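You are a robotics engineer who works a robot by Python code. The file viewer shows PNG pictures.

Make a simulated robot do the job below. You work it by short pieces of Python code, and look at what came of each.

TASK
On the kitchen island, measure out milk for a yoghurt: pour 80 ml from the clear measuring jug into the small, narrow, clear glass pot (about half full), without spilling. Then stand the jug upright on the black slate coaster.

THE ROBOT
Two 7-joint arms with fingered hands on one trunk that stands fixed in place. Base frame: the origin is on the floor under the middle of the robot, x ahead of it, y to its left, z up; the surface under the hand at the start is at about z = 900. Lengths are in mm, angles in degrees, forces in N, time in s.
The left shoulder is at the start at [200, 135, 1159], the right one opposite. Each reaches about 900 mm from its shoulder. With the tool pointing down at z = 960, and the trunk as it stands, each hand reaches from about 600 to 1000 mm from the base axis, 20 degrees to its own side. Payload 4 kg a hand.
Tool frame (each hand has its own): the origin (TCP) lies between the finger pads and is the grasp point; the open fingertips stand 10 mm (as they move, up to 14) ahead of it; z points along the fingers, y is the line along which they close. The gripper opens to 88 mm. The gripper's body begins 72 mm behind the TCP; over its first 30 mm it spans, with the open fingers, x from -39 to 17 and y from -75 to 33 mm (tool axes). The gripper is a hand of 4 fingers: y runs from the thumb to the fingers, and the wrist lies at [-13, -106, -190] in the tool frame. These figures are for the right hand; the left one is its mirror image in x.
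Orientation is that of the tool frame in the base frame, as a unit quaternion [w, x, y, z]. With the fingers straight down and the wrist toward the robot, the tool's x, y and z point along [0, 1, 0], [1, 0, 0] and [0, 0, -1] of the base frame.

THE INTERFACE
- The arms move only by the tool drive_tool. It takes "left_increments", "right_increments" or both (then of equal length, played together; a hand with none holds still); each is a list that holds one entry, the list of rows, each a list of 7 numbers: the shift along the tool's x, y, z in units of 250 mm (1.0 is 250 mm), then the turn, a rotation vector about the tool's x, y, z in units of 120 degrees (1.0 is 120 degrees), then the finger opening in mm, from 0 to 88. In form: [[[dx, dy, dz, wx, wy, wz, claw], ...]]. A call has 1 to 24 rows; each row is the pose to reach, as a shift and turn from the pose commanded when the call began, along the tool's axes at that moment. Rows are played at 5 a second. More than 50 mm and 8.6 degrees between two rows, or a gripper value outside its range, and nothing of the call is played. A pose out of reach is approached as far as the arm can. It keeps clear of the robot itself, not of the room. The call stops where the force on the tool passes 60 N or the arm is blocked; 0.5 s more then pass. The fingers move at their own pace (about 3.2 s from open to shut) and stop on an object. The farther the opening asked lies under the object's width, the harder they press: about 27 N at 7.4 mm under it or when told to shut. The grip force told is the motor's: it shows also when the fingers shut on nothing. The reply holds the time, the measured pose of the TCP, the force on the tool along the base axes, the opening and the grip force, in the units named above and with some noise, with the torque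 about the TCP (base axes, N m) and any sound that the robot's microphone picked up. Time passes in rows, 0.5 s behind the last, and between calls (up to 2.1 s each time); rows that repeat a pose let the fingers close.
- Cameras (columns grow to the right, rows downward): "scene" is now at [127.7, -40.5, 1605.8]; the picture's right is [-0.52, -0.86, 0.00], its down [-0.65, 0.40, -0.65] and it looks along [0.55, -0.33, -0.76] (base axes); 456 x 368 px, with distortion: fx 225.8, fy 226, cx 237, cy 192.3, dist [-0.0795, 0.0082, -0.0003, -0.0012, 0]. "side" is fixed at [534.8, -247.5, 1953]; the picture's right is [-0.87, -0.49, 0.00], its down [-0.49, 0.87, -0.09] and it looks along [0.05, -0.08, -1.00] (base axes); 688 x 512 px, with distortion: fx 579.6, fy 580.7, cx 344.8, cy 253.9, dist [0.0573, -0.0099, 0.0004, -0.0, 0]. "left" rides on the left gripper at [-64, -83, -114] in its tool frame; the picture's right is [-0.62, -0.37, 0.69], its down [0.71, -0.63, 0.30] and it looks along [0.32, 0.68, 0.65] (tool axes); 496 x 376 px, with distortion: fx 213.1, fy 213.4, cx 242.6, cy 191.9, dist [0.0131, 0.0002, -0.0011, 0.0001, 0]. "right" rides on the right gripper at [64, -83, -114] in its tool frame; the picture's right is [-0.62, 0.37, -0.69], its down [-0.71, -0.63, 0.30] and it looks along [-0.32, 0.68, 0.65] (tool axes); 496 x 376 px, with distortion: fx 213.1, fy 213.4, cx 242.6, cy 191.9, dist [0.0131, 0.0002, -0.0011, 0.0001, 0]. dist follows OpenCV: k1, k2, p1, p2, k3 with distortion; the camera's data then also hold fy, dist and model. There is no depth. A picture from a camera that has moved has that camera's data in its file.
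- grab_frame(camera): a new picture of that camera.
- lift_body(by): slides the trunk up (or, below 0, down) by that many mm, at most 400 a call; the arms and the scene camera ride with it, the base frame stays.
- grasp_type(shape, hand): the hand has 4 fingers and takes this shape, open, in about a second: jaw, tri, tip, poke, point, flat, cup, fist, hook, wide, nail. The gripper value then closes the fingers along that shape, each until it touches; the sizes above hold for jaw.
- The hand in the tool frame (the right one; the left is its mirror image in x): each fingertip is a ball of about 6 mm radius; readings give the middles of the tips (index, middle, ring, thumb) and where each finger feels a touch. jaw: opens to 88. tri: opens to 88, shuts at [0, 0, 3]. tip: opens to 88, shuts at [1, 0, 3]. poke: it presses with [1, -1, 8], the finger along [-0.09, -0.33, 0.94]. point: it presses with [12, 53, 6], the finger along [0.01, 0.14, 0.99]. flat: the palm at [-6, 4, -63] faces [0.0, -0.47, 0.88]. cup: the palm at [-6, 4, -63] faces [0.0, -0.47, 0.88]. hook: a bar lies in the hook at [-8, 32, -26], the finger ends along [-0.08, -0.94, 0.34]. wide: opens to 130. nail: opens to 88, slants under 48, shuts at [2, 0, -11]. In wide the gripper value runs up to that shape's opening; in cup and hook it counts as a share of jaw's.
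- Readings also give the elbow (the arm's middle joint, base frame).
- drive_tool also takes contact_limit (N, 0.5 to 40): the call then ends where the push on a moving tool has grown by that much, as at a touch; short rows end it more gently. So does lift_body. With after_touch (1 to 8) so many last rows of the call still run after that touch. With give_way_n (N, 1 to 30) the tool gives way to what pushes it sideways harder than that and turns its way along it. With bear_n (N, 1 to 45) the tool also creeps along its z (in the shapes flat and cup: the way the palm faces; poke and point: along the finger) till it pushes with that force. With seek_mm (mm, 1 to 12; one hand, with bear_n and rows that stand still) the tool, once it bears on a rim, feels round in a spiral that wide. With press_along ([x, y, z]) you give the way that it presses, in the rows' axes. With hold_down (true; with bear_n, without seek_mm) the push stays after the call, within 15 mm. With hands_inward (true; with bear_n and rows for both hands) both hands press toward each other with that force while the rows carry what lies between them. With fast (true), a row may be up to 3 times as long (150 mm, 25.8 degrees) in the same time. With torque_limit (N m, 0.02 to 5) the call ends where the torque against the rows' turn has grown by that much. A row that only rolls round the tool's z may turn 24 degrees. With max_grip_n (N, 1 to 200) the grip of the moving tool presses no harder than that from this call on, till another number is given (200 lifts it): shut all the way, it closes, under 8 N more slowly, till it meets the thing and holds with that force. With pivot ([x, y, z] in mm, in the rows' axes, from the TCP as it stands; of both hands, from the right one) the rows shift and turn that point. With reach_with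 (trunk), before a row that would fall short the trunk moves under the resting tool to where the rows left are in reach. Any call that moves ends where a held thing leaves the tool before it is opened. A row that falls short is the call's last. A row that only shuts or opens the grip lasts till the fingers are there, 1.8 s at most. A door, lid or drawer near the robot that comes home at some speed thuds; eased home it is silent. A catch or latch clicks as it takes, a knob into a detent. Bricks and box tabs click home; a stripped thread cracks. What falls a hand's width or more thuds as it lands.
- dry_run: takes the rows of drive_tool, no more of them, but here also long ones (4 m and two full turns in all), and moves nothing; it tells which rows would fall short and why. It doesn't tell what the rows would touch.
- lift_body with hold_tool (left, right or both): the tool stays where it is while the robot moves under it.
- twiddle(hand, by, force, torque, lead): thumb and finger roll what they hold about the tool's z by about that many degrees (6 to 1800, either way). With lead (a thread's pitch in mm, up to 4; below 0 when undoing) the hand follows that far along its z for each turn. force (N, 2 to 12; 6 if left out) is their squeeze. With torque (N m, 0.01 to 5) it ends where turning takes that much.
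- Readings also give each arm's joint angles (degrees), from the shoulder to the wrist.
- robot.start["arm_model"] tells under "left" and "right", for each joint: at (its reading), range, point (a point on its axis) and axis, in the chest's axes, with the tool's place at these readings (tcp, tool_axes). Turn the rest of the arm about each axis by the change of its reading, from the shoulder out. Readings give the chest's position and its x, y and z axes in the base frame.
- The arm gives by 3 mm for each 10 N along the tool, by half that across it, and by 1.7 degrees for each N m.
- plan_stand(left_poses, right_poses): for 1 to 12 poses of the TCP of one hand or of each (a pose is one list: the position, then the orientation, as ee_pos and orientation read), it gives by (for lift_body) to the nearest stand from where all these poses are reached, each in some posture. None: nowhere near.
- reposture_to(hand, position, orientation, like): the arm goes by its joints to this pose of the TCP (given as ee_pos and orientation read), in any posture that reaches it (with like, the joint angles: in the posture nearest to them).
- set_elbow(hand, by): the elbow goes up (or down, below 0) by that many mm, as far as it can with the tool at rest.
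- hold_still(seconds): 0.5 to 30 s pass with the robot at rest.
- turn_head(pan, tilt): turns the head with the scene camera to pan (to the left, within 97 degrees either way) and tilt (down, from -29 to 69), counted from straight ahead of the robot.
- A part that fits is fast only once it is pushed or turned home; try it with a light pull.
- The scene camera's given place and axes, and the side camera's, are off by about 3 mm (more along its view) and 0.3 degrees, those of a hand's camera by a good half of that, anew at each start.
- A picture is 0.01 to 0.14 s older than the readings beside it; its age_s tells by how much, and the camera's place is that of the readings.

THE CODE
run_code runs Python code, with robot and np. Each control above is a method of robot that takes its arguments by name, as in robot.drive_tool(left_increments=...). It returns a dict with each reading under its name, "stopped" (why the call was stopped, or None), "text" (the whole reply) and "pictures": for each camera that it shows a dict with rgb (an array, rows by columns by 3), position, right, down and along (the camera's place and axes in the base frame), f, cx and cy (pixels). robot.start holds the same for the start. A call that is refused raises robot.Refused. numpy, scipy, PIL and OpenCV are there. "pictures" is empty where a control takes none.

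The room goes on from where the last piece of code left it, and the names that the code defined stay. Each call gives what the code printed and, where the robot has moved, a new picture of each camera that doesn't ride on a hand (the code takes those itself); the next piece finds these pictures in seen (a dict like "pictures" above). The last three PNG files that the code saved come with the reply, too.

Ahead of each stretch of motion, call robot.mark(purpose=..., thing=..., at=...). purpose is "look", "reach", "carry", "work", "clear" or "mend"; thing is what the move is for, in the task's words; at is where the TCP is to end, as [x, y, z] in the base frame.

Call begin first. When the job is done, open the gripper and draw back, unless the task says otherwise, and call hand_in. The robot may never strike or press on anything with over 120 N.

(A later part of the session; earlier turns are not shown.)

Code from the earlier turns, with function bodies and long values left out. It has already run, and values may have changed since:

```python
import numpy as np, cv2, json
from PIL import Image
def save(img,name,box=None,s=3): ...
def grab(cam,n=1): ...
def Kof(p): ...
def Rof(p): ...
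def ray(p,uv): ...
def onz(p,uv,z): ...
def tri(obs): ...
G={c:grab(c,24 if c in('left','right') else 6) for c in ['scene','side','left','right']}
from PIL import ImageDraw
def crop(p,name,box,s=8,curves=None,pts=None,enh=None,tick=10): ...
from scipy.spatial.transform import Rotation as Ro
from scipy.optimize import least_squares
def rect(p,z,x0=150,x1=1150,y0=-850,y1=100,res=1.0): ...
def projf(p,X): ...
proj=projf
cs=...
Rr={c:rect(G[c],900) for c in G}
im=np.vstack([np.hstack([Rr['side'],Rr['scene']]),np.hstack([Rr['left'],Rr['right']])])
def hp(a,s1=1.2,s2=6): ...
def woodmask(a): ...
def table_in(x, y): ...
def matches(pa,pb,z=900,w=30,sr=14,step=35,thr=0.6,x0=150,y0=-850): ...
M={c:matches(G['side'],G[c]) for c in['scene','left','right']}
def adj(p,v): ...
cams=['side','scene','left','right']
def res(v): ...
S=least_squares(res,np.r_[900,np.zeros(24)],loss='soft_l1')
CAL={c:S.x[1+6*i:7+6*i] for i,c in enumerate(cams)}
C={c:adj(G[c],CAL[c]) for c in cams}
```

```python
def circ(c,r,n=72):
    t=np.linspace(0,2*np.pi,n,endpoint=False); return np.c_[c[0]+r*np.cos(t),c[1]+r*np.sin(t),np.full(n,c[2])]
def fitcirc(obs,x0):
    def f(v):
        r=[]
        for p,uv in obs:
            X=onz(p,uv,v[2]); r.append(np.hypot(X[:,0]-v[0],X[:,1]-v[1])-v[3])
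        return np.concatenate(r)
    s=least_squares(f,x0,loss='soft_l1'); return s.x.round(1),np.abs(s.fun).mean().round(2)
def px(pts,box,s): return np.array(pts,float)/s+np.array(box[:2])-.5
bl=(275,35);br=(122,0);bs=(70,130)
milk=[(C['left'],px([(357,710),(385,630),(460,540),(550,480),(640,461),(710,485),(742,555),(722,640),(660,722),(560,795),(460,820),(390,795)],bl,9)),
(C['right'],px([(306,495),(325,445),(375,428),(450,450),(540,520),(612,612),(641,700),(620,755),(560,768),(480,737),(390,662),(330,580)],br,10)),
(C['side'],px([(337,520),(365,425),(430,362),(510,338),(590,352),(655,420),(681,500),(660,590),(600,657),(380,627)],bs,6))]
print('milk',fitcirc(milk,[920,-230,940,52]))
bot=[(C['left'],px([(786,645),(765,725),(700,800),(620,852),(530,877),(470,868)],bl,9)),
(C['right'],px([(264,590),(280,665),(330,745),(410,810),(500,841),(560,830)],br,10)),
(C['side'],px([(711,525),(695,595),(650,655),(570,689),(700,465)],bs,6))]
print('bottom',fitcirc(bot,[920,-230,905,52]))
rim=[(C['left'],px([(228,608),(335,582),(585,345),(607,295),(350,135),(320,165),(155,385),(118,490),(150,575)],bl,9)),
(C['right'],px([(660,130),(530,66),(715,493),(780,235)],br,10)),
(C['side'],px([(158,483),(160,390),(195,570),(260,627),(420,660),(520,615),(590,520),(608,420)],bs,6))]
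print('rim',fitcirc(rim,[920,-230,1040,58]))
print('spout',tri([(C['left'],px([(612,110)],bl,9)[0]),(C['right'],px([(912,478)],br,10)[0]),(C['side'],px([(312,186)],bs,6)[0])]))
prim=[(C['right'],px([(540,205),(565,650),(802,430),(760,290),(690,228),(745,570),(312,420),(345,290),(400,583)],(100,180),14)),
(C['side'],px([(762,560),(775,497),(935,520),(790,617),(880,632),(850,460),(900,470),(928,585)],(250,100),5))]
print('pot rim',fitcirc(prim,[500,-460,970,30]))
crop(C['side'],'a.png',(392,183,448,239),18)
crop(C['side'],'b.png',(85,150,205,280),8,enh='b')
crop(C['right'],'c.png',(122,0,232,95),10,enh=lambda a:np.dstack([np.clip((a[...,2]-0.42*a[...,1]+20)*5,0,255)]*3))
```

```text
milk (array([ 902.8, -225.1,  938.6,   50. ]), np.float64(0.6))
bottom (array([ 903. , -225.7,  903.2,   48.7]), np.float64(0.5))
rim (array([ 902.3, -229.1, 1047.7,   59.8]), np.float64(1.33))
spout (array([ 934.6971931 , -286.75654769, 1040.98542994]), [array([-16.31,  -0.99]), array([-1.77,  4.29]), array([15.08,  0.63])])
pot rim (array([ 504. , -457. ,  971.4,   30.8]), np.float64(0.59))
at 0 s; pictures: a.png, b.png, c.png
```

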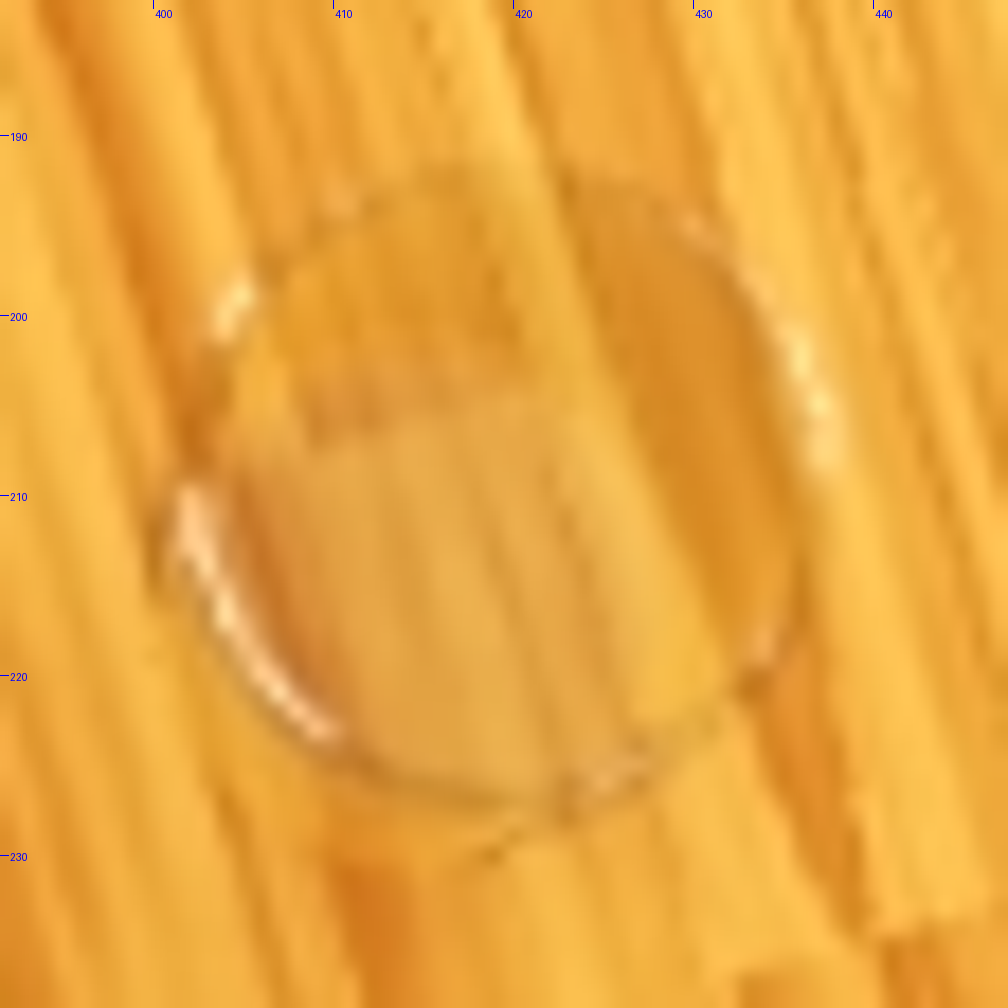

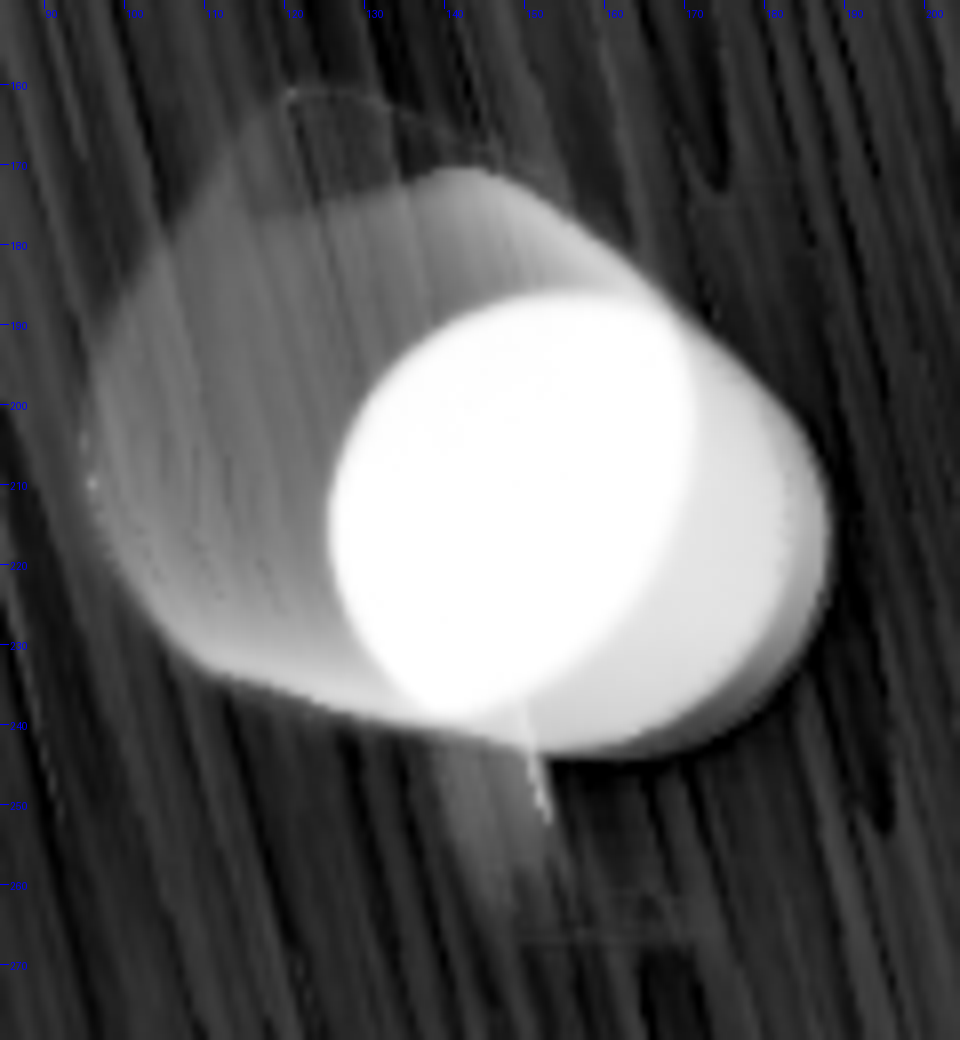

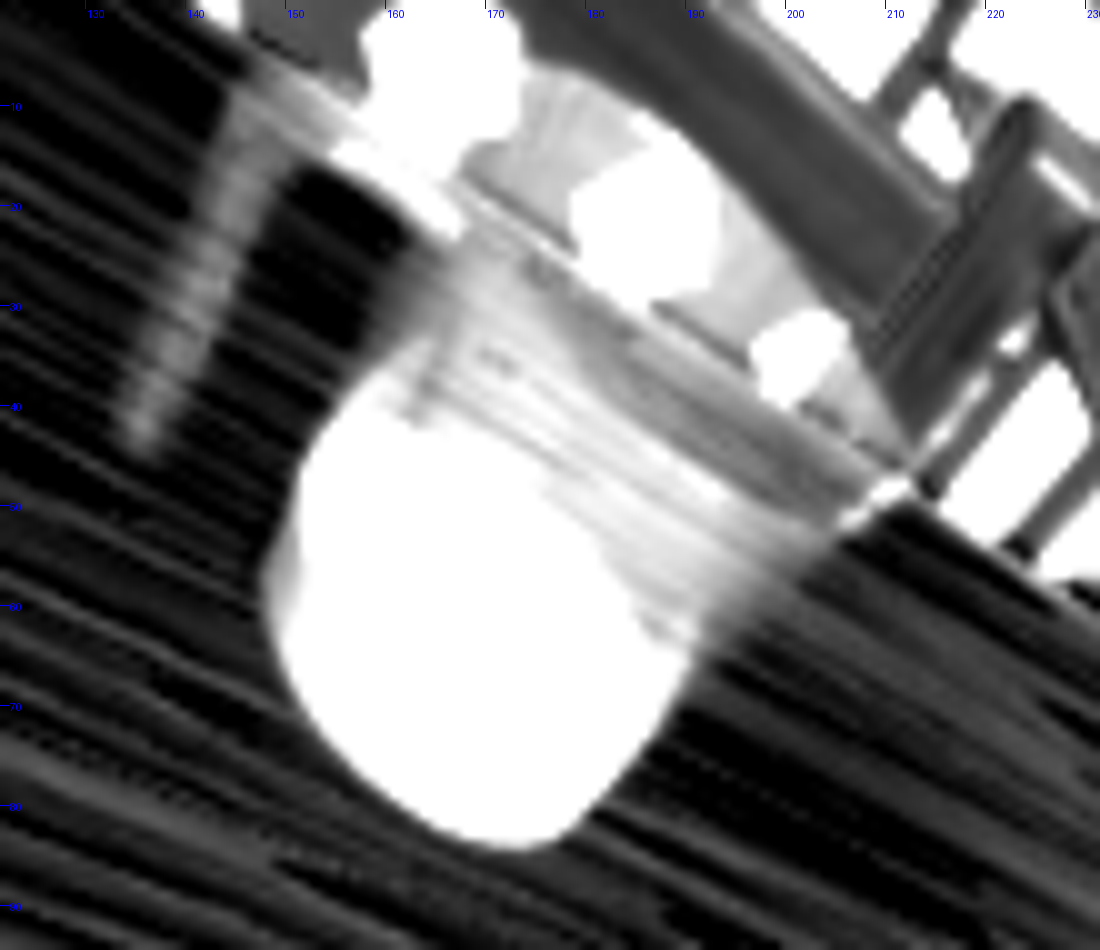

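```python
b2=(85,150)
print('spout',tri([(C['right'],px([(915,478)],br,10)[0]),(C['side'],px([(292,94)],b2,8)[0])]))
print('spout L', onz(C['left'],px([(612,110),(545,120),(600,170)],bl,9),1046))
print('h bottom',tri([(C['right'],px([(135,455)],br,10)[0]),(C['side'],px([(700,910)],b2,8)[0]),(C['left'],px([(520,965)],bl,9)[0])]))
print('h corner',tri([(C['right'],px([(268,100)],br,10)[0]),(C['side'],px([(520,895)],b2,8)[0])]))
print('h top',onz(C['side'],px([(430,760),(460,870),(525,710),(548,820),(570,900),(480,925),(540,940)],b2,8),1035))
rs=px([(292,94),(330,92),(400,108),(480,145),(560,205),(640,280),(685,350),(697,420),(680,510),(640,600),(580,665),(510,705),(440,720),(300,700),(200,660),(130,585),(90,483),(88,400),(120,315),(170,235),(230,150)],b2,8)
X=onz(C['side'],rs,1046); d=X[:,:2]-[903,-225.4]; print(np.c_[np.degrees(np.arctan2(d[:,1],d[:,0])),np.hypot(*d.T)].round(1))
E=lambda k,o,g:(lambda a:np.dstack([np.clip((a[...,2]-k*a[...,1]+o)*g,0,255)]*3))
def auto(a):
    # residual from wood colour line
    w=a[(a[...,2]<0.5*a[...,0])&(a[...,0]>170)]
    A=np.c_[w[:,1],w[:,1]**2,np.ones(len(w))]; cb=np.linalg.lstsq(A,w[:,2],rcond=None)[0]; cr=np.linalg.lstsq(A,w[:,0],rcond=None)[0]
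    F=np.dstack([a[...,1],a[...,1]**2,np.ones(a.shape[:2])]); g=(a[...,2]-F@cb)-(a[...,0]-F@cr)
    return np.dstack([np.clip(80+g*4,0,255)]*3)
crop(C['left'],'a.png',(275,35,375,155),9,enh=auto)
crop(C['side'],'b.png',(85,150,205,280),8,enh=auto)
crop(C['scene'],'c.png',(150,120,205,185),15,enh=auto)
```

```text
spout (array([ 956.51465551, -276.75246548, 1041.13375755]), [array([-0.76, -0.62]), array([ 0.26, -1.53])])
spout L [[ 886.55306282 -289.25238588 1046.        ]
 [ 901.70049786 -284.32900681 1046.        ]
 [ 877.30595905 -277.94362967 1046.        ]]
h bottom (array([ 836.15483139, -163.48597528,  931.6533865 ]), [array([ 0.19, -0.1 ]), array([-1.6,  1. ]), array([ 1.6, -0.4])])
h corner (array([ 838.12267631, -157.7671838 , 1027.90559735]), [array([0.69, 0.51]), array([0.01, 0.94])])
h top [[ 865.71118345 -173.8950481  1035.        ]
 [ 849.31340036 -158.18574112 1035.        ]
 [ 854.78109715 -191.51336119 1035.        ]
 [ 839.56397998 -175.06761663 1035.        ]
 [ 827.63136878 -163.65855049 1035.        ]
 [ 840.2870207  -150.83502863 1035.        ]
 [ 828.61045173 -154.04542992 1035.        ]]
[[ -44.2   70.2]
 [ -50.1   68.9]
 [ -61.6   64.7]
 [ -77.    59.9]
 [ -96.3   56.2]
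 [-118.4   57.7]
 [-134.4   60.3]
 [-147.8   60.7]
 [-165.1   59.7]
 [ 176.5   60.2]
 [ 160.2   60.2]
 [ 145.4   59.5]
 [ 132.1   57.9]
 [ 104.2   54.6]
 [  82.5   56.2]
 [  61.8   56.5]
 [  39.7   57. ]
 [  23.3   57.4]
 [   5.3   56.5]
 [ -13.1   57.7]
 [ -31.2   64.3]]
at 0 s; pictures: a.png, b.png, c.png
```

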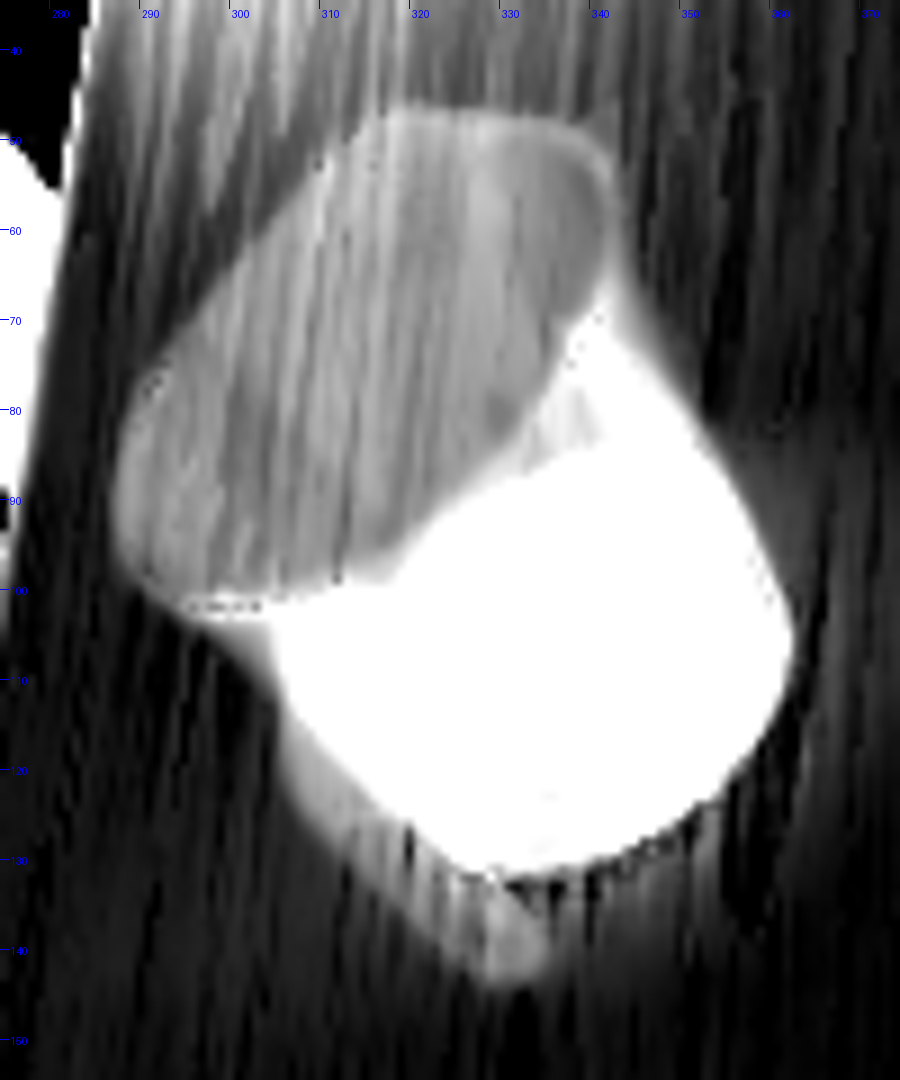

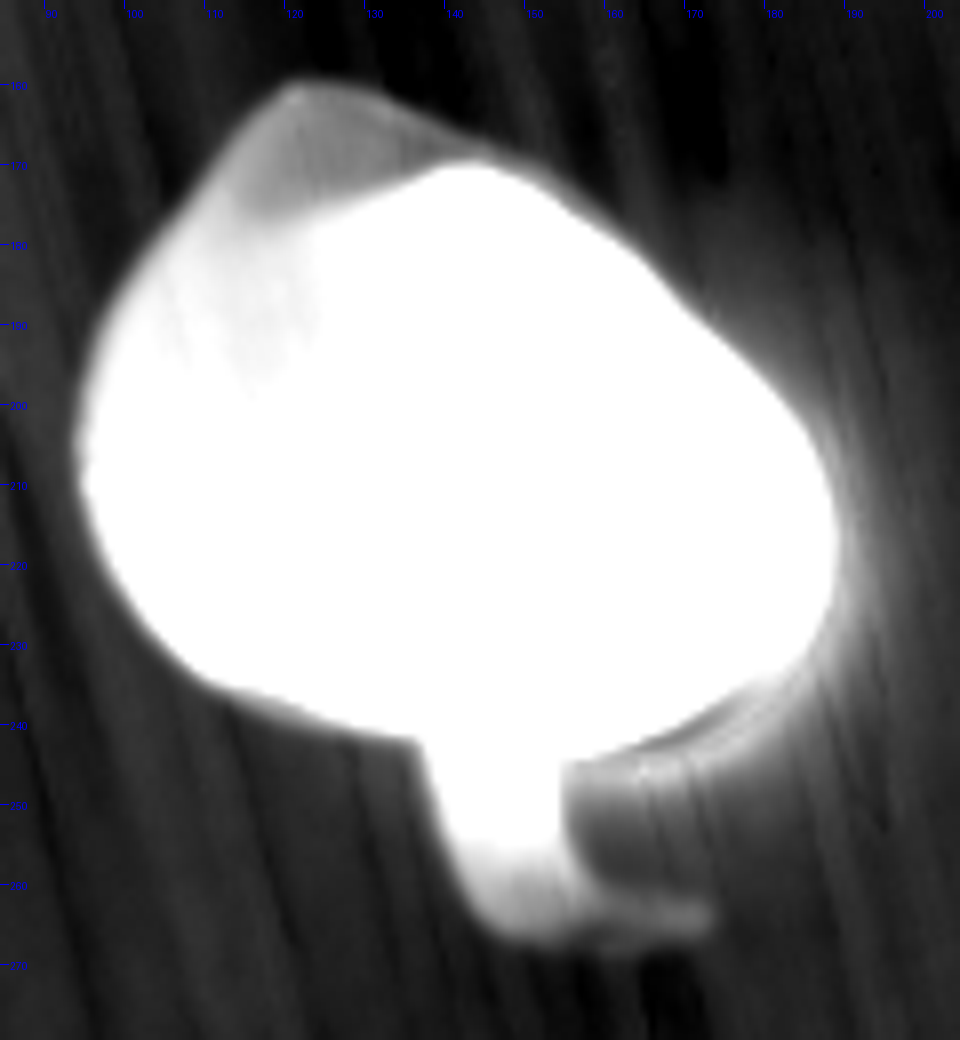

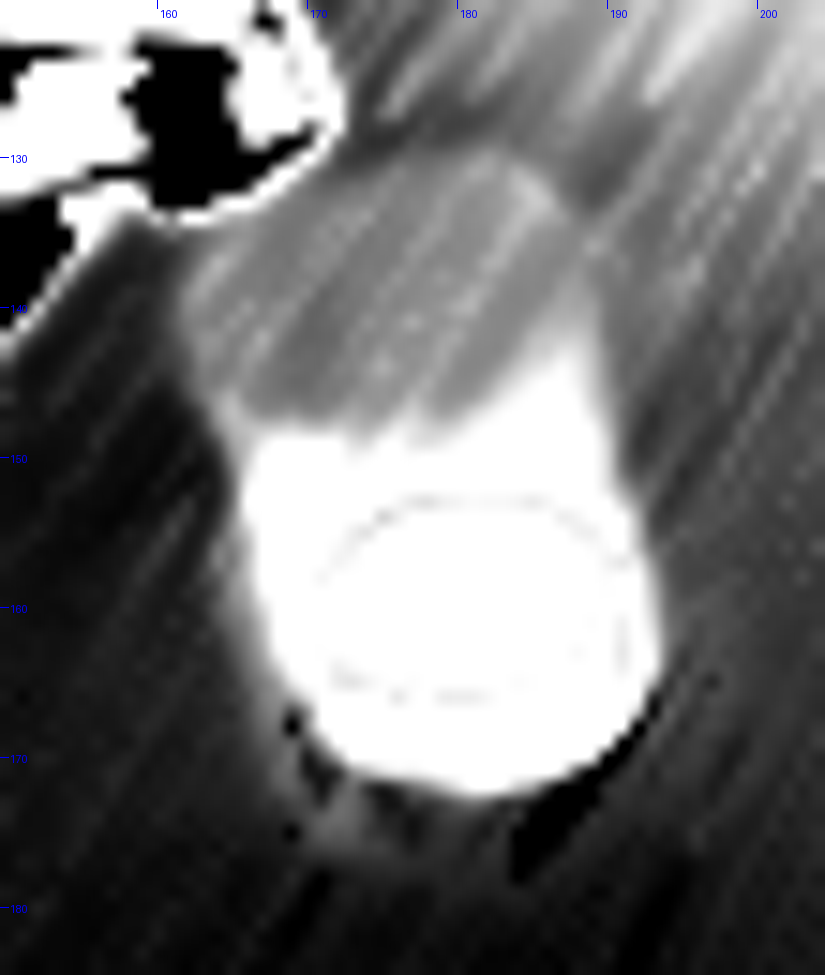

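```python
def q2R(q): return Ro.from_quat([q[1],q[2],q[3],q[0]]).as_matrix()
def R2q(R): x,y,z,w=Ro.from_matrix(R).as_quat(); return [float(w),float(x),float(y),float(z)]
st=robot.start
def pose(r,h): return np.array(r[h+'_ee_pos'],float),q2R(r[h+'_orientation'])
def onplane(p,uv,P0,n):
    d=ray(p,uv);o=np.array(p['position']); return o+d*(((P0-o)@n)/(d@n))[:,None]
pr,Rr_=pose(st,'right')
for nm,uv,x in [('thumb tip',(475,765),0),('IP',(530,725),1),('MCP',(632,675),3),('thenar mid',(720,610),4),('CMC',(815,575),5),('idx tip',(620,461),5),('idx DIP',(645,455),6),('idx PIP',(680,445),7),('idx MCP',(770,430),10)]:
    X=onplane(C['right'],[np.array(uv)/2.5-.5],pr+Rr_[:,0]*x,Rr_[:,0]); print(nm,((X-pr)@Rr_).round(1), 'mm/px2.5',(np.linalg.norm(X-C['right']['position'])/213/2.5).round(3))
AM=st['arm_model']
def fk(h,q,chest=np.array([200.5,-0.1,1159.4]),CA=np.array(st['chest axes'])):
    m=AM[h];R=np.eye(3);t=np.zeros(3);pts=[]
    for i in range(7):
        a=np.array(m['axis'][i]);a/=np.linalg.norm(a);p=np.array(m['point'][i]);pts.append(R@p+t)
        Ri=Ro.from_rotvec(a*np.radians(q[i]-m['at'][i])).as_matrix(); t=R@(p-Ri@p)+t;R=R@Ri
    return (R@np.array(m['tcp'])+t)@CA+chest, CA.T@R@np.array(m['tool_axes']).T, np.array(pts)@CA+chest
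def ik(h,p,R,q0,dz=0,w=0.02):
    rg=np.array(AM[h]['range']);ch=np.array([200.5,-0.1,1159.4+dz]);q0=np.clip(q0,rg[:,0]+1,rg[:,1]-1)
    def f(q):
        a,B,_=fk(h,q,ch); return np.r_[a-p,np.degrees(Ro.from_matrix(B@R.T).as_rotvec())*3,w*(q-q0),w*10*((q-rg.mean(1))/(rg[:,1]-rg[:,0])*2)**3]
    s=least_squares(f,q0,bounds=(rg[:,0],rg[:,1])); return s.x,np.linalg.norm(s.fun[:6]),fk(h,s.x,ch)[2]
for h in['left','right']: print(fk(h,st[h+'_joint angles'])[0],fk(h,st[h+'_joint angles'])[2].round(0))
crop(C['side'],'a.png',(470,110,688,310),5)
crop(C['side'],'b.png',(130,380,350,512),5)
crop(C['scene'],'c.png',(0,60,190,230),6)
```

```text
thumb tip [[  0.  -52.7   1.9]] mm/px2.5 0.258
IP [[  1.  -44.  -12.8]] mm/px2.5 0.238
MCP [[  3.  -35.3 -40.7]] mm/px2.5 0.203
thenar mid [[  4.  -23.8 -58.4]] mm/px2.5 0.192
CMC [[  5.  -20.7 -76.9]] mm/px2.5 0.177
idx tip [[ 5.  54.5  5.9]] mm/px2.5 0.362
idx DIP [[  6.  48. -10.]] mm/px2.5 0.334
idx PIP [[  7.   41.8 -27.9]] mm/px2.5 0.306
idx MCP [[ 10.   22.8 -63.6]] mm/px2.5 0.244
[ 593.9080871   -45.98362218 1245.02911336] [[ 199.  135. 1010.]
 [ 199.  135. 1160.]
 [ 196.  137. 1268.]
 [ 220.  123. 1521.]
 [ 314.   68. 1517.]
 [ 488.  -33. 1435.]
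 [ 530.  -33. 1379.]]
[ 405.63271396 -486.85997776 1259.14376734] [[ 199. -135. 1010.]
 [ 199. -135. 1160.]
 [ 202. -143. 1268.]
 [ 217. -196. 1517.]
 [ 245. -301. 1519.]
 [ 300. -500. 1449.]
 [ 342. -500. 1393.]]
at 0 s; pictures: a.png, b.png, c.png
```

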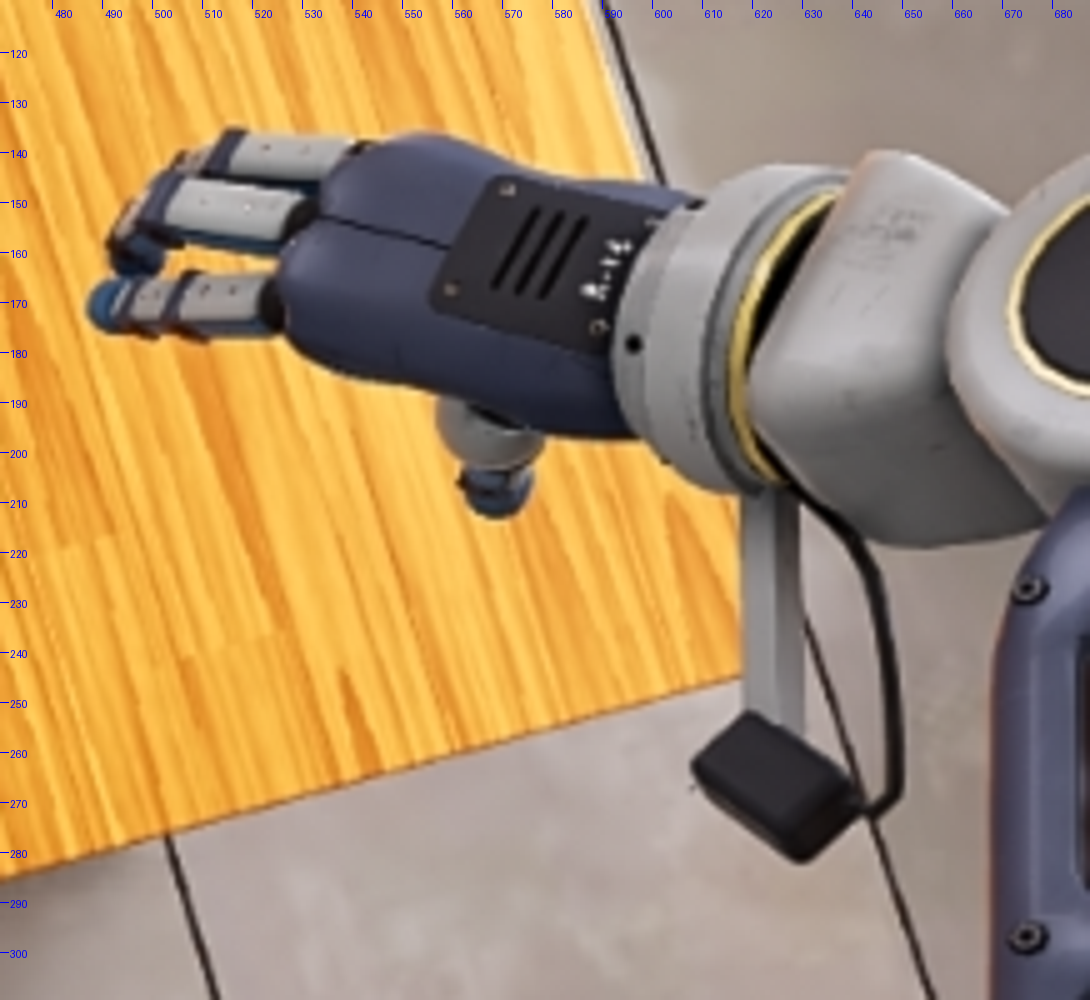

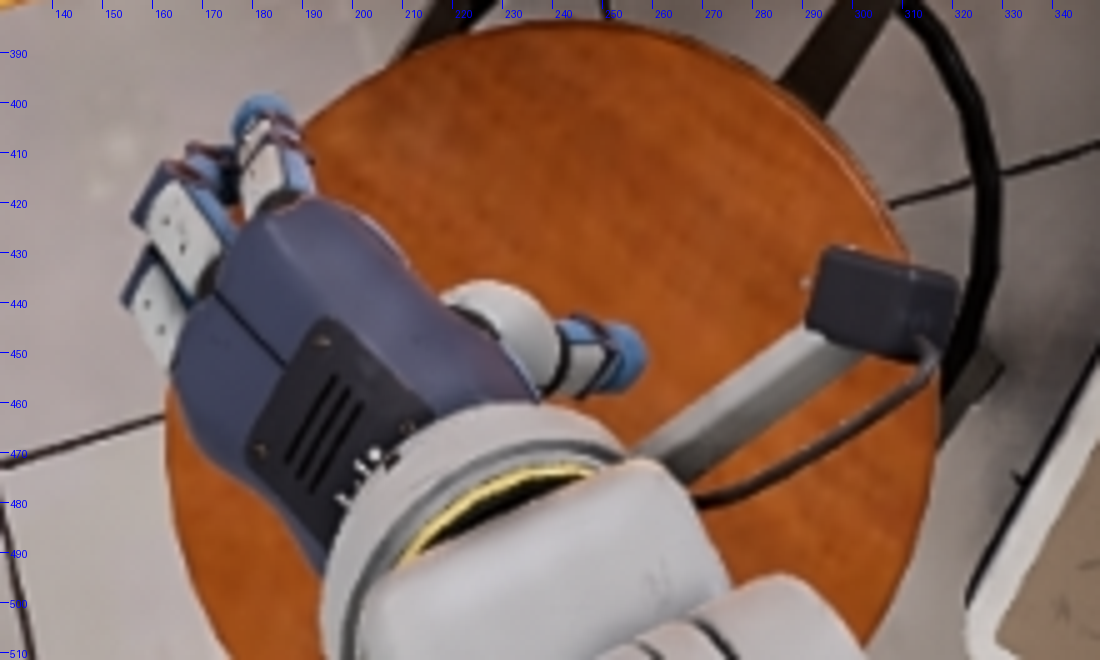

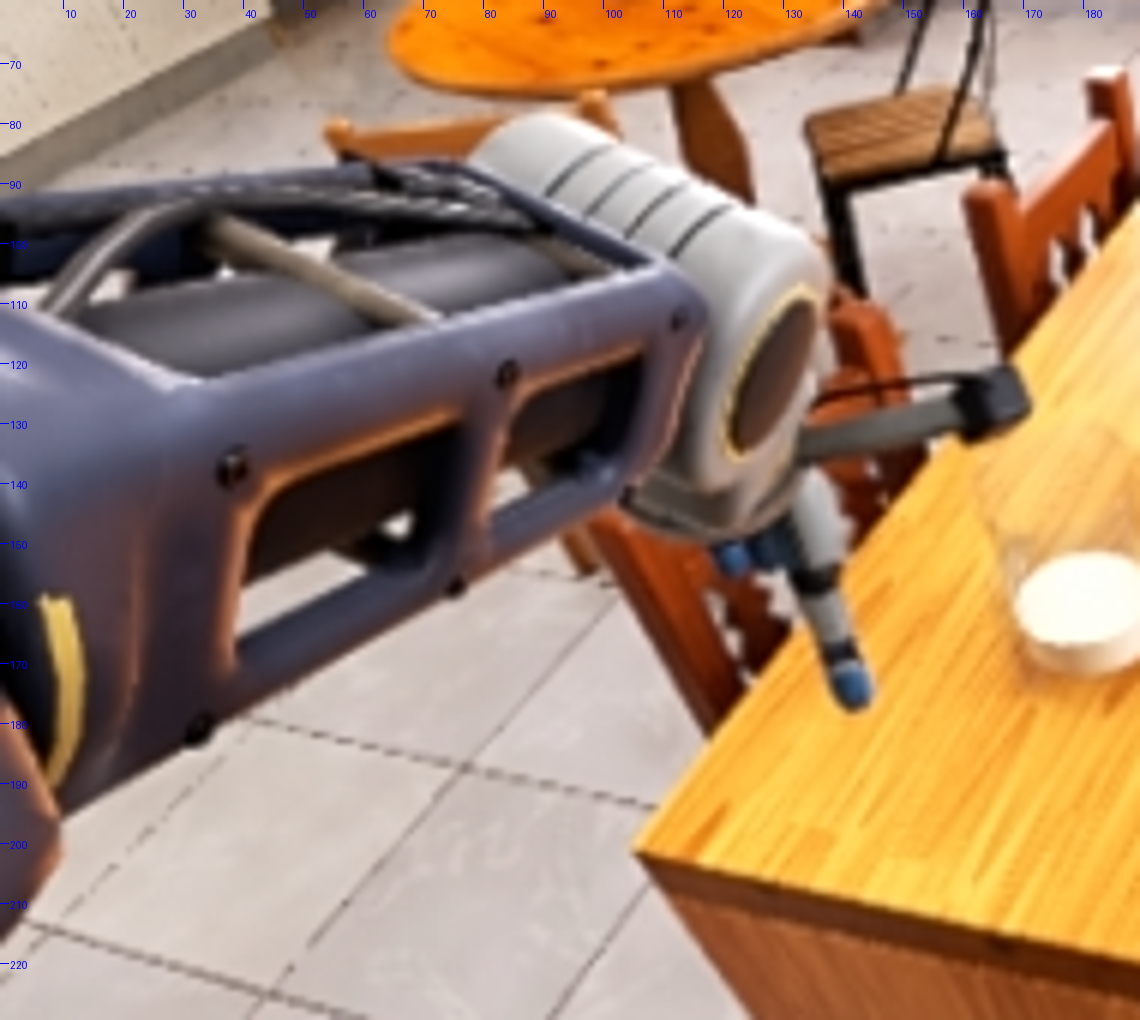

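```python
robot.mark(purpose="reach",thing="handle of the clear measuring jug",at=[880,-185,995])
r=robot.grasp_type(shape='hook',hand='left'); last=r
print(r['text'])
def cam(c,n=None):
    return adj(grab(c,n or (16 if c in('left','right') else 3)),CAL[c])
H={c:cam(c) for c in ['left','side','scene']}
save(H['left']['rgb'],'a.png',None,2.5)
crop(H['side'],'b.png',(130,380,350,512),5)
crop(H['scene'],'c.png',(80,110,180,200),10)
```

```text
t: 1.6
left_ee_pos: [596.1, -47.2, 1243.0]
left_orientation: [0.0, 0.707, 0.707, 0.0]
left_ft_force: [0.2, 0.0, -0.2]
left_ft_torque: [0.01, 0.0, -0.01]
left_finger_gap: 39.8
left_finger_force: 0.1
left_shape: hook
left_fingertips: [[-7.4, 29.2, -12.6], [7.5, 32.7, -8.3], [24.1, 29.4, -11.0], [-42.6, 40.6, -35.9]]
left_joint angles: [-27.5, -1.9, 2.6, 114.1, -28.9, 38.5, 48.3]
left_elbow: [221.7, 122.7, 1522.0]
right_ee_pos: [408.7, -487.9, 1256.6]
right_orientation: [-0.001, 0.707, 0.707, -0.002]
right_ft_force: [-0.9, -0.4, -0.1]
right_ft_torque: [0.01, 0.01, 0.0]
right_finger_gap: 87.8
right_finger_force: 0.0
right_shape: jaw
right_fingertips: [[5.1, 48.9, 2.2], [-9.5, 50.3, 3.3], [-23.3, 50.2, -0.4], [0.5, -49.9, 0.9]]
right_joint angles: [74.0, 4.3, -0.6, 104.3, 39.3, 66.0, -89.4]
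right_elbow: [216.8, -197.4, 1517.8]
trunk travel left (down, up): [-614.0, 156.0]
chest position: [200.5, -0.1, 1159.4]
chest axes: [[1.0, 0.0, -0.0011], [0.0, 1.0, 0.0003], [0.0011, -0.0003, 1.0]]
head pan, tilt: [-31.1, 49.8]
at 2 s; pictures: scene, side, a.png, b.png, c.png
```

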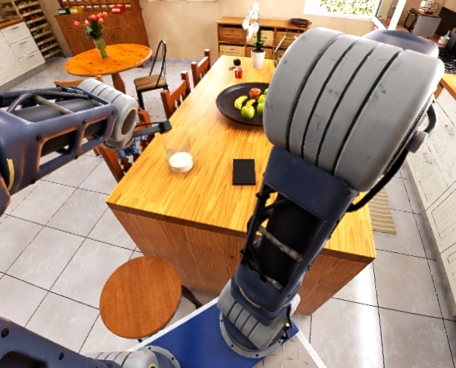

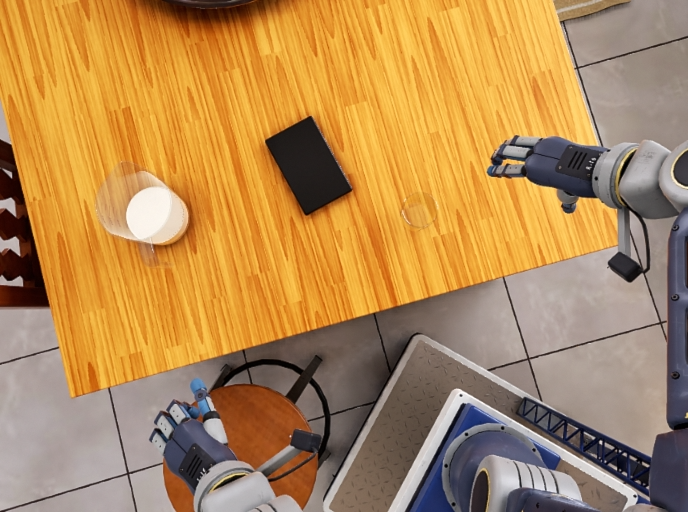

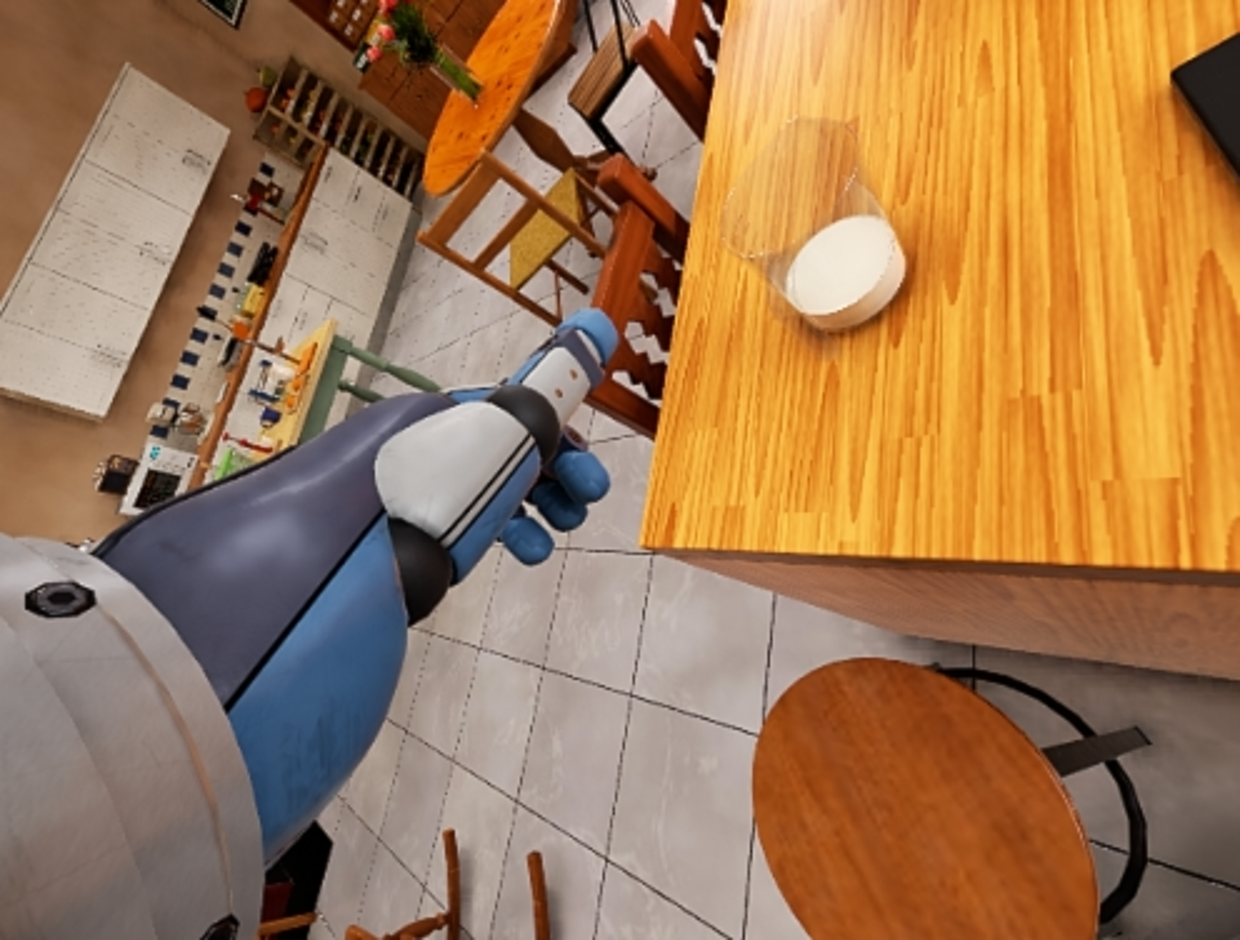

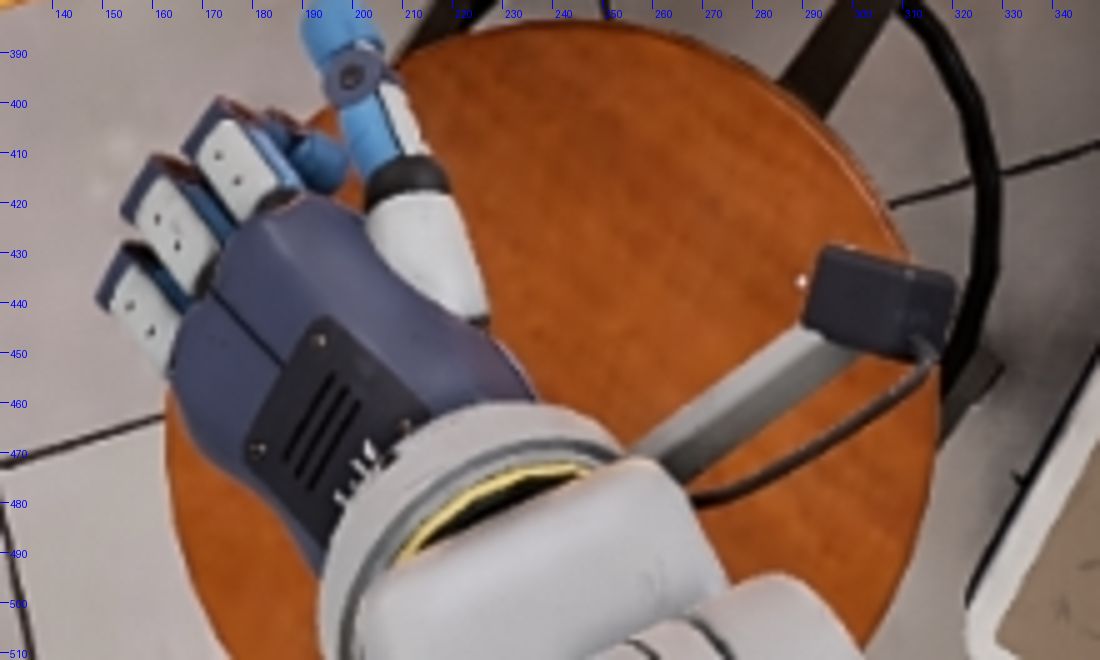

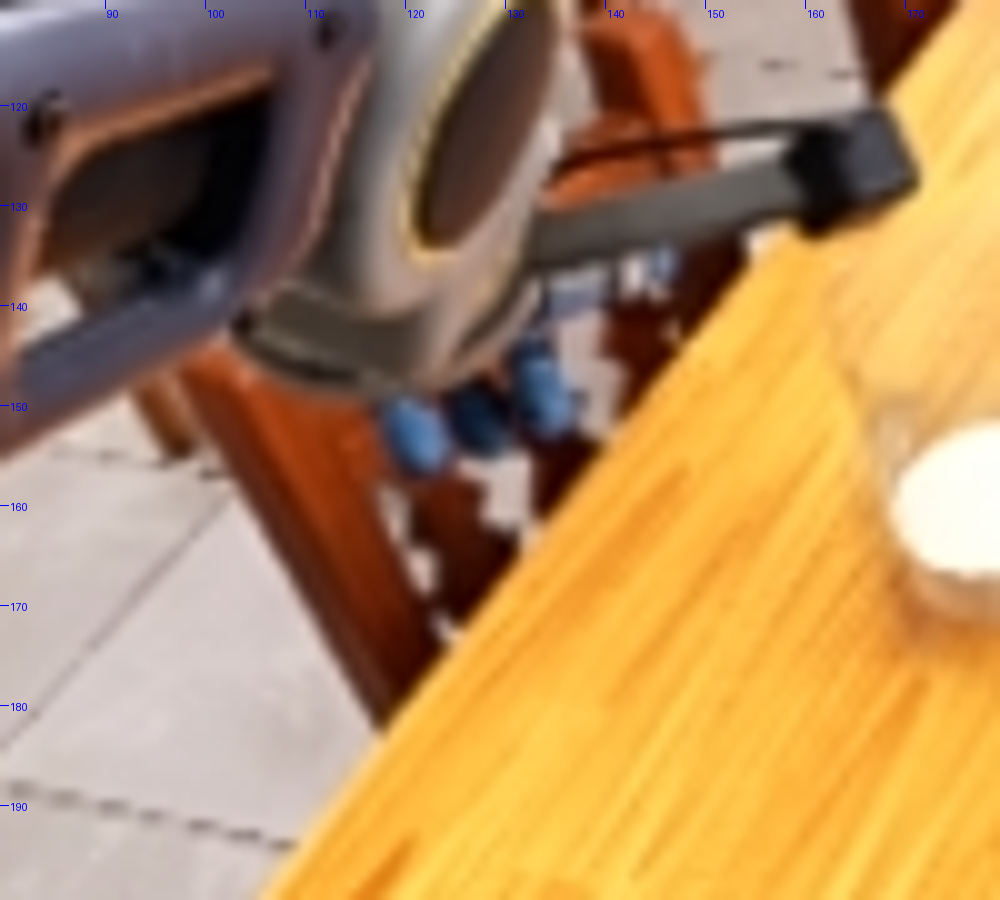

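```python
from scipy.spatial.transform import Slerp
CMD={h:pose(st,h) for h in['left','right']}
CMD['left']=(np.array([595.9,-47.2,1243.0]),CMD['left'][1]); CMD['right']=(np.array([408.5,-488,1256.5]),CMD['right'][1])
def rows(h,path):
    p0,R0=CMD[h]; return [[[float(x) for x in np.r_[R0.T@(p-p0)/250,np.degrees(Ro.from_matrix(R0.T@R).as_rotvec())/120,g]] for p,R,g in path]]
def steps(h,path):
    P=[CMD[h]]+[(p,R) for p,R,g in path]
    return max(np.linalg.norm(a[0]-b[0]) for a,b in zip(P,P[1:])).round(1),max(np.degrees(Ro.from_matrix(a[1].T@b[1]).magnitude()) for a,b in zip(P,P[1:])).round(2)
def brief(r,h='left'):
    print('\n'.join(l for l in r['text'].split('\n') if not l.startswith(('right' if h=='left' else 'left' if h=='right' else '#','trunk','chest axes','head'))))
LOG=[]
def drive(show='left',left=None,right=None,**kw):
    global last
    a={}
    if left: a['left_increments']=rows('left',left)
    if right: a['right_increments']=rows('right',right)
    r=robot.drive_tool(**a,**kw); last=r; LOG.append({k:v for k,v in r.items() if k!='pictures'})
    for h,pa in(('left',left),('right',right)):
        if pa:
            if r['stopped'] is None: CMD[h]=(np.array(pa[-1][0]),pa[-1][1])
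            else: CMD[h]=pose(r,h)
            m=pose(r,h); print(h,'err',(m[0]-pa[-1][0]).round(1),np.degrees(Ro.from_matrix(m[1]@pa[-1][1].T).as_rotvec()).round(2),'stopped',r['stopped'])
    if show: brief(r,show)
    return r
def ease(n,a=0.3):
    t=(np.arange(n*20)+.5)/(n*20); v=np.minimum(1,np.minimum(t,1-t)/a); v=np.sin(v*np.pi/2)**1.5; s=np.cumsum(v); return (s/s[-1])[19::20]
def slerp(A,B,s): return A@Ro.from_rotvec(Ro.from_matrix(A.T@B).as_rotvec()*s).as_matrix()
def hd(a): return np.array([np.cos(np.radians(a)),np.sin(np.radians(a)),0.])
UP=np.array([0,0,1.])
def Rleft(psi): z=hd(psi); x=-UP; return np.c_[x,np.cross(z,x),z]
def palm2tool(u,n,x=0): return np.array([x,4+.882*u-.471*n,-63+.471*u+.882*n])
def tool2palm(t): t=np.atleast_2d(t); return np.c_[t[:,0],(t[:,1]-4)*.882+(t[:,2]+63)*.471,-(t[:,1]-4)*.471+(t[:,2]+63)*.882]
J0=np.array([903,-225.4,901.5]); PHI0=-44.
def Rjug(phi,th): return Ro.from_euler('ZY',[phi,th],degrees=True).as_matrix()
Rg=Rleft(PHI0+28.1); bar=J0-92*hd(PHI0); bar[2]=1002
pg=bar-Rg@palm2tool(18,8); ppre=pg-70*hd(PHI0); print(pg,ppre)
p0,R0=CMD['left']; c1=ppre-70*hd(PHI0)+UP*25
path=[((1-s)**2*p0+2*s*(1-s)*c1+s*s*ppre,slerp(R0,Rg,s),88) for s in ease(22,0.25)]
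print(steps('left',path))
q=np.array(last['left_joint angles'])
for p,R,g in path[::3]+[(pg,Rg,0)]:
    q,e,pts=ik('left',p,R,q); print(p.round(),q.round(),round(e,1),pts[3].round(),pts[5].round())
print(robot.dry_run(left_increments=rows('left',path))['text'])
# jug in the tool
Rj_t=Rg.T@Rjug(PHI0,0); pj_t=Rg.T@(J0-pg); LIP=np.array([73,0,141.]); POT=np.array([504,-457,971.4])
def tool_for(point_j,world,phi,th):
    Rj=Rjug(phi,th); R=Rj@Rj_t.T; o=np.array(world)-Rj@point_j; return o-R@pj_t,R
for phi in(-110,-130):
  qq=q.copy()
  for lip,ph,th in [((850,-330,1080),-60,0),((700,-400,1090),-90,0),((540,-430,1090),phi,0),((515,-445,1040),phi,35),((508,-452,990),phi,62),((508,-452,985),phi,78)]:
    p,R=tool_for(LIP,lip,ph,th); qq,e,pts=ik('left',p,R,qq); print(ph,th,p.round(),qq.round(),round(e,1),pts[3].round(),pts[5].round(),(p+R@[-64,-83,-114]).round())
```

```text
[ 878.05781627 -189.98690721 1002.        ] [ 827.70403025 -141.36082127 1002.        ]
(np.float64(28.6), np.float64(6.5))
[ 597.  -48. 1241.] [-28.  -1.   3. 114. -30.  38.  49.] 0.0 [ 224.  121. 1521.] [ 491.  -34. 1431.]
[ 629.  -56. 1204.] [-28.   3.   0. 119. -44.  25.  72.] 0.0 [ 249.  108. 1518.] [ 504.  -31. 1380.]
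[ 683.  -72. 1141.] [ -14.   15.   16.  124. -113.   24.  155.] 0.1 [ 321.   95. 1499.] [ 525.  -35. 1286.]
[ 731.  -88. 1089.] [  15.   44.   57.  123. -135.   62.  172.] 0.0 [ 461.  176. 1407.] [ 544.  -52. 1195.]
[ 770. -105. 1049.] [  18.   75.   70.  115. -157.   89.  172.] 0.0 [ 544.  211. 1241.] [ 563.  -84. 1113.]
[ 801. -121. 1021.] [  12.   89.   77.  103. -164.   98.  172.] 30.1 [ 559.  177. 1159.] [ 593. -134. 1085.]
[ 822. -136. 1005.] [   6.   94.   83.   90. -164.  102.  172.] 69.2 [ 560.  135. 1129.] [ 625. -177. 1086.]
[ 828. -141. 1002.] [   4.   95.   85.   86. -164.  102.  172.] 81.8 [ 559.  121. 1123.] [ 635. -190. 1088.]
[ 878. -190. 1002.] [ -10.   95.   82.   61. -164.   92.  172.] 74.0 [ 546.   38. 1124.] [ 685. -248. 1073.]
every row is in reach
left fingertips at the last pose, as now bent (base frame): [[822.0, -110.0, 1010.0], [828.0, -107.0, 995.0], [824.0, -109.0, 979.0], [803.0, -91.0, 1045.0]]
-60 0 [ 799. -226. 1040.] [   1.   93.   86.   91. -164.   93.  172.] 69.8 [ 560.  106. 1140.] [ 597. -213. 1118.] [ 659. -236. 1104.]
-90 0 [ 708. -284. 1050.] [   9.   93.   87.  109. -164.   73.  172.] 62.1 [ 560.  157. 1140.] [ 542. -164. 1126.] [ 581. -223. 1114.]
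-110 0 [ 587. -324. 1050.] [   9.   93.   86.  122. -164.   66.  172.] 61.3 [ 560.  157. 1138.] [ 473. -152. 1126.] [ 489. -223. 1114.]
-110 35 [ 563. -337. 1073.] [  -2.   70.   70.  124. -164.   75.  172.] 1.6 [ 540.   88. 1273.] [ 426. -178. 1132.] [ 448. -281. 1161.]
-110 62 [ 546. -370. 1073.] [ -15.   62.   68.  115. -143.   77.  147.] 0.0 [ 504.   20. 1319.] [ 397. -245. 1171.] [ 418. -353. 1157.]
-110 78 [ 537. -395. 1090.] [ -24.   58.   67.  106. -130.   79.  129.] 0.0 [ 474.  -22. 1336.] [ 378. -298. 1202.] [ 401. -398. 1163.]
-60 0 [ 799. -226. 1040.] [   1.   93.   86.   91. -164.   93.  172.] 69.8 [ 560.  106. 1140.] [ 597. -213. 1118.] [ 659. -236. 1104.]
-90 0 [ 708. -284. 1050.] [   9.   93.   87.  109. -164.   73.  172.] 62.1 [ 560.  157. 1140.] [ 542. -164. 1126.] [ 581. -223. 1114.]
-130 0 [ 621. -347. 1050.] [  14.  118.   97.  106. -164.   25.  136.] 15.3 [519. 177. 995.] [ 571. -135. 1053.] [ 563. -218. 1114.]
-130 35 [ 597. -360. 1073.] [   9.   98.   92.  112. -162.   46.  126.] 0.0 [ 557.  156. 1108.] [ 524. -163. 1130.] [ 509. -268. 1161.]
-130 62 [ 572. -388. 1073.] [  -1.   83.   86.  111. -153.   59.  114.] 0.0 [ 556.   90. 1200.] [ 475. -220. 1171.] [ 457. -328. 1157.]
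-130 78 [ 555. -408. 1090.] [ -10.   75.   83.  107. -145.   67.  104.] 0.0 [ 536.   40. 1252.] [ 439. -263. 1202.] [ 426. -365. 1163.]
at 2 s; pictures: scene, side
```

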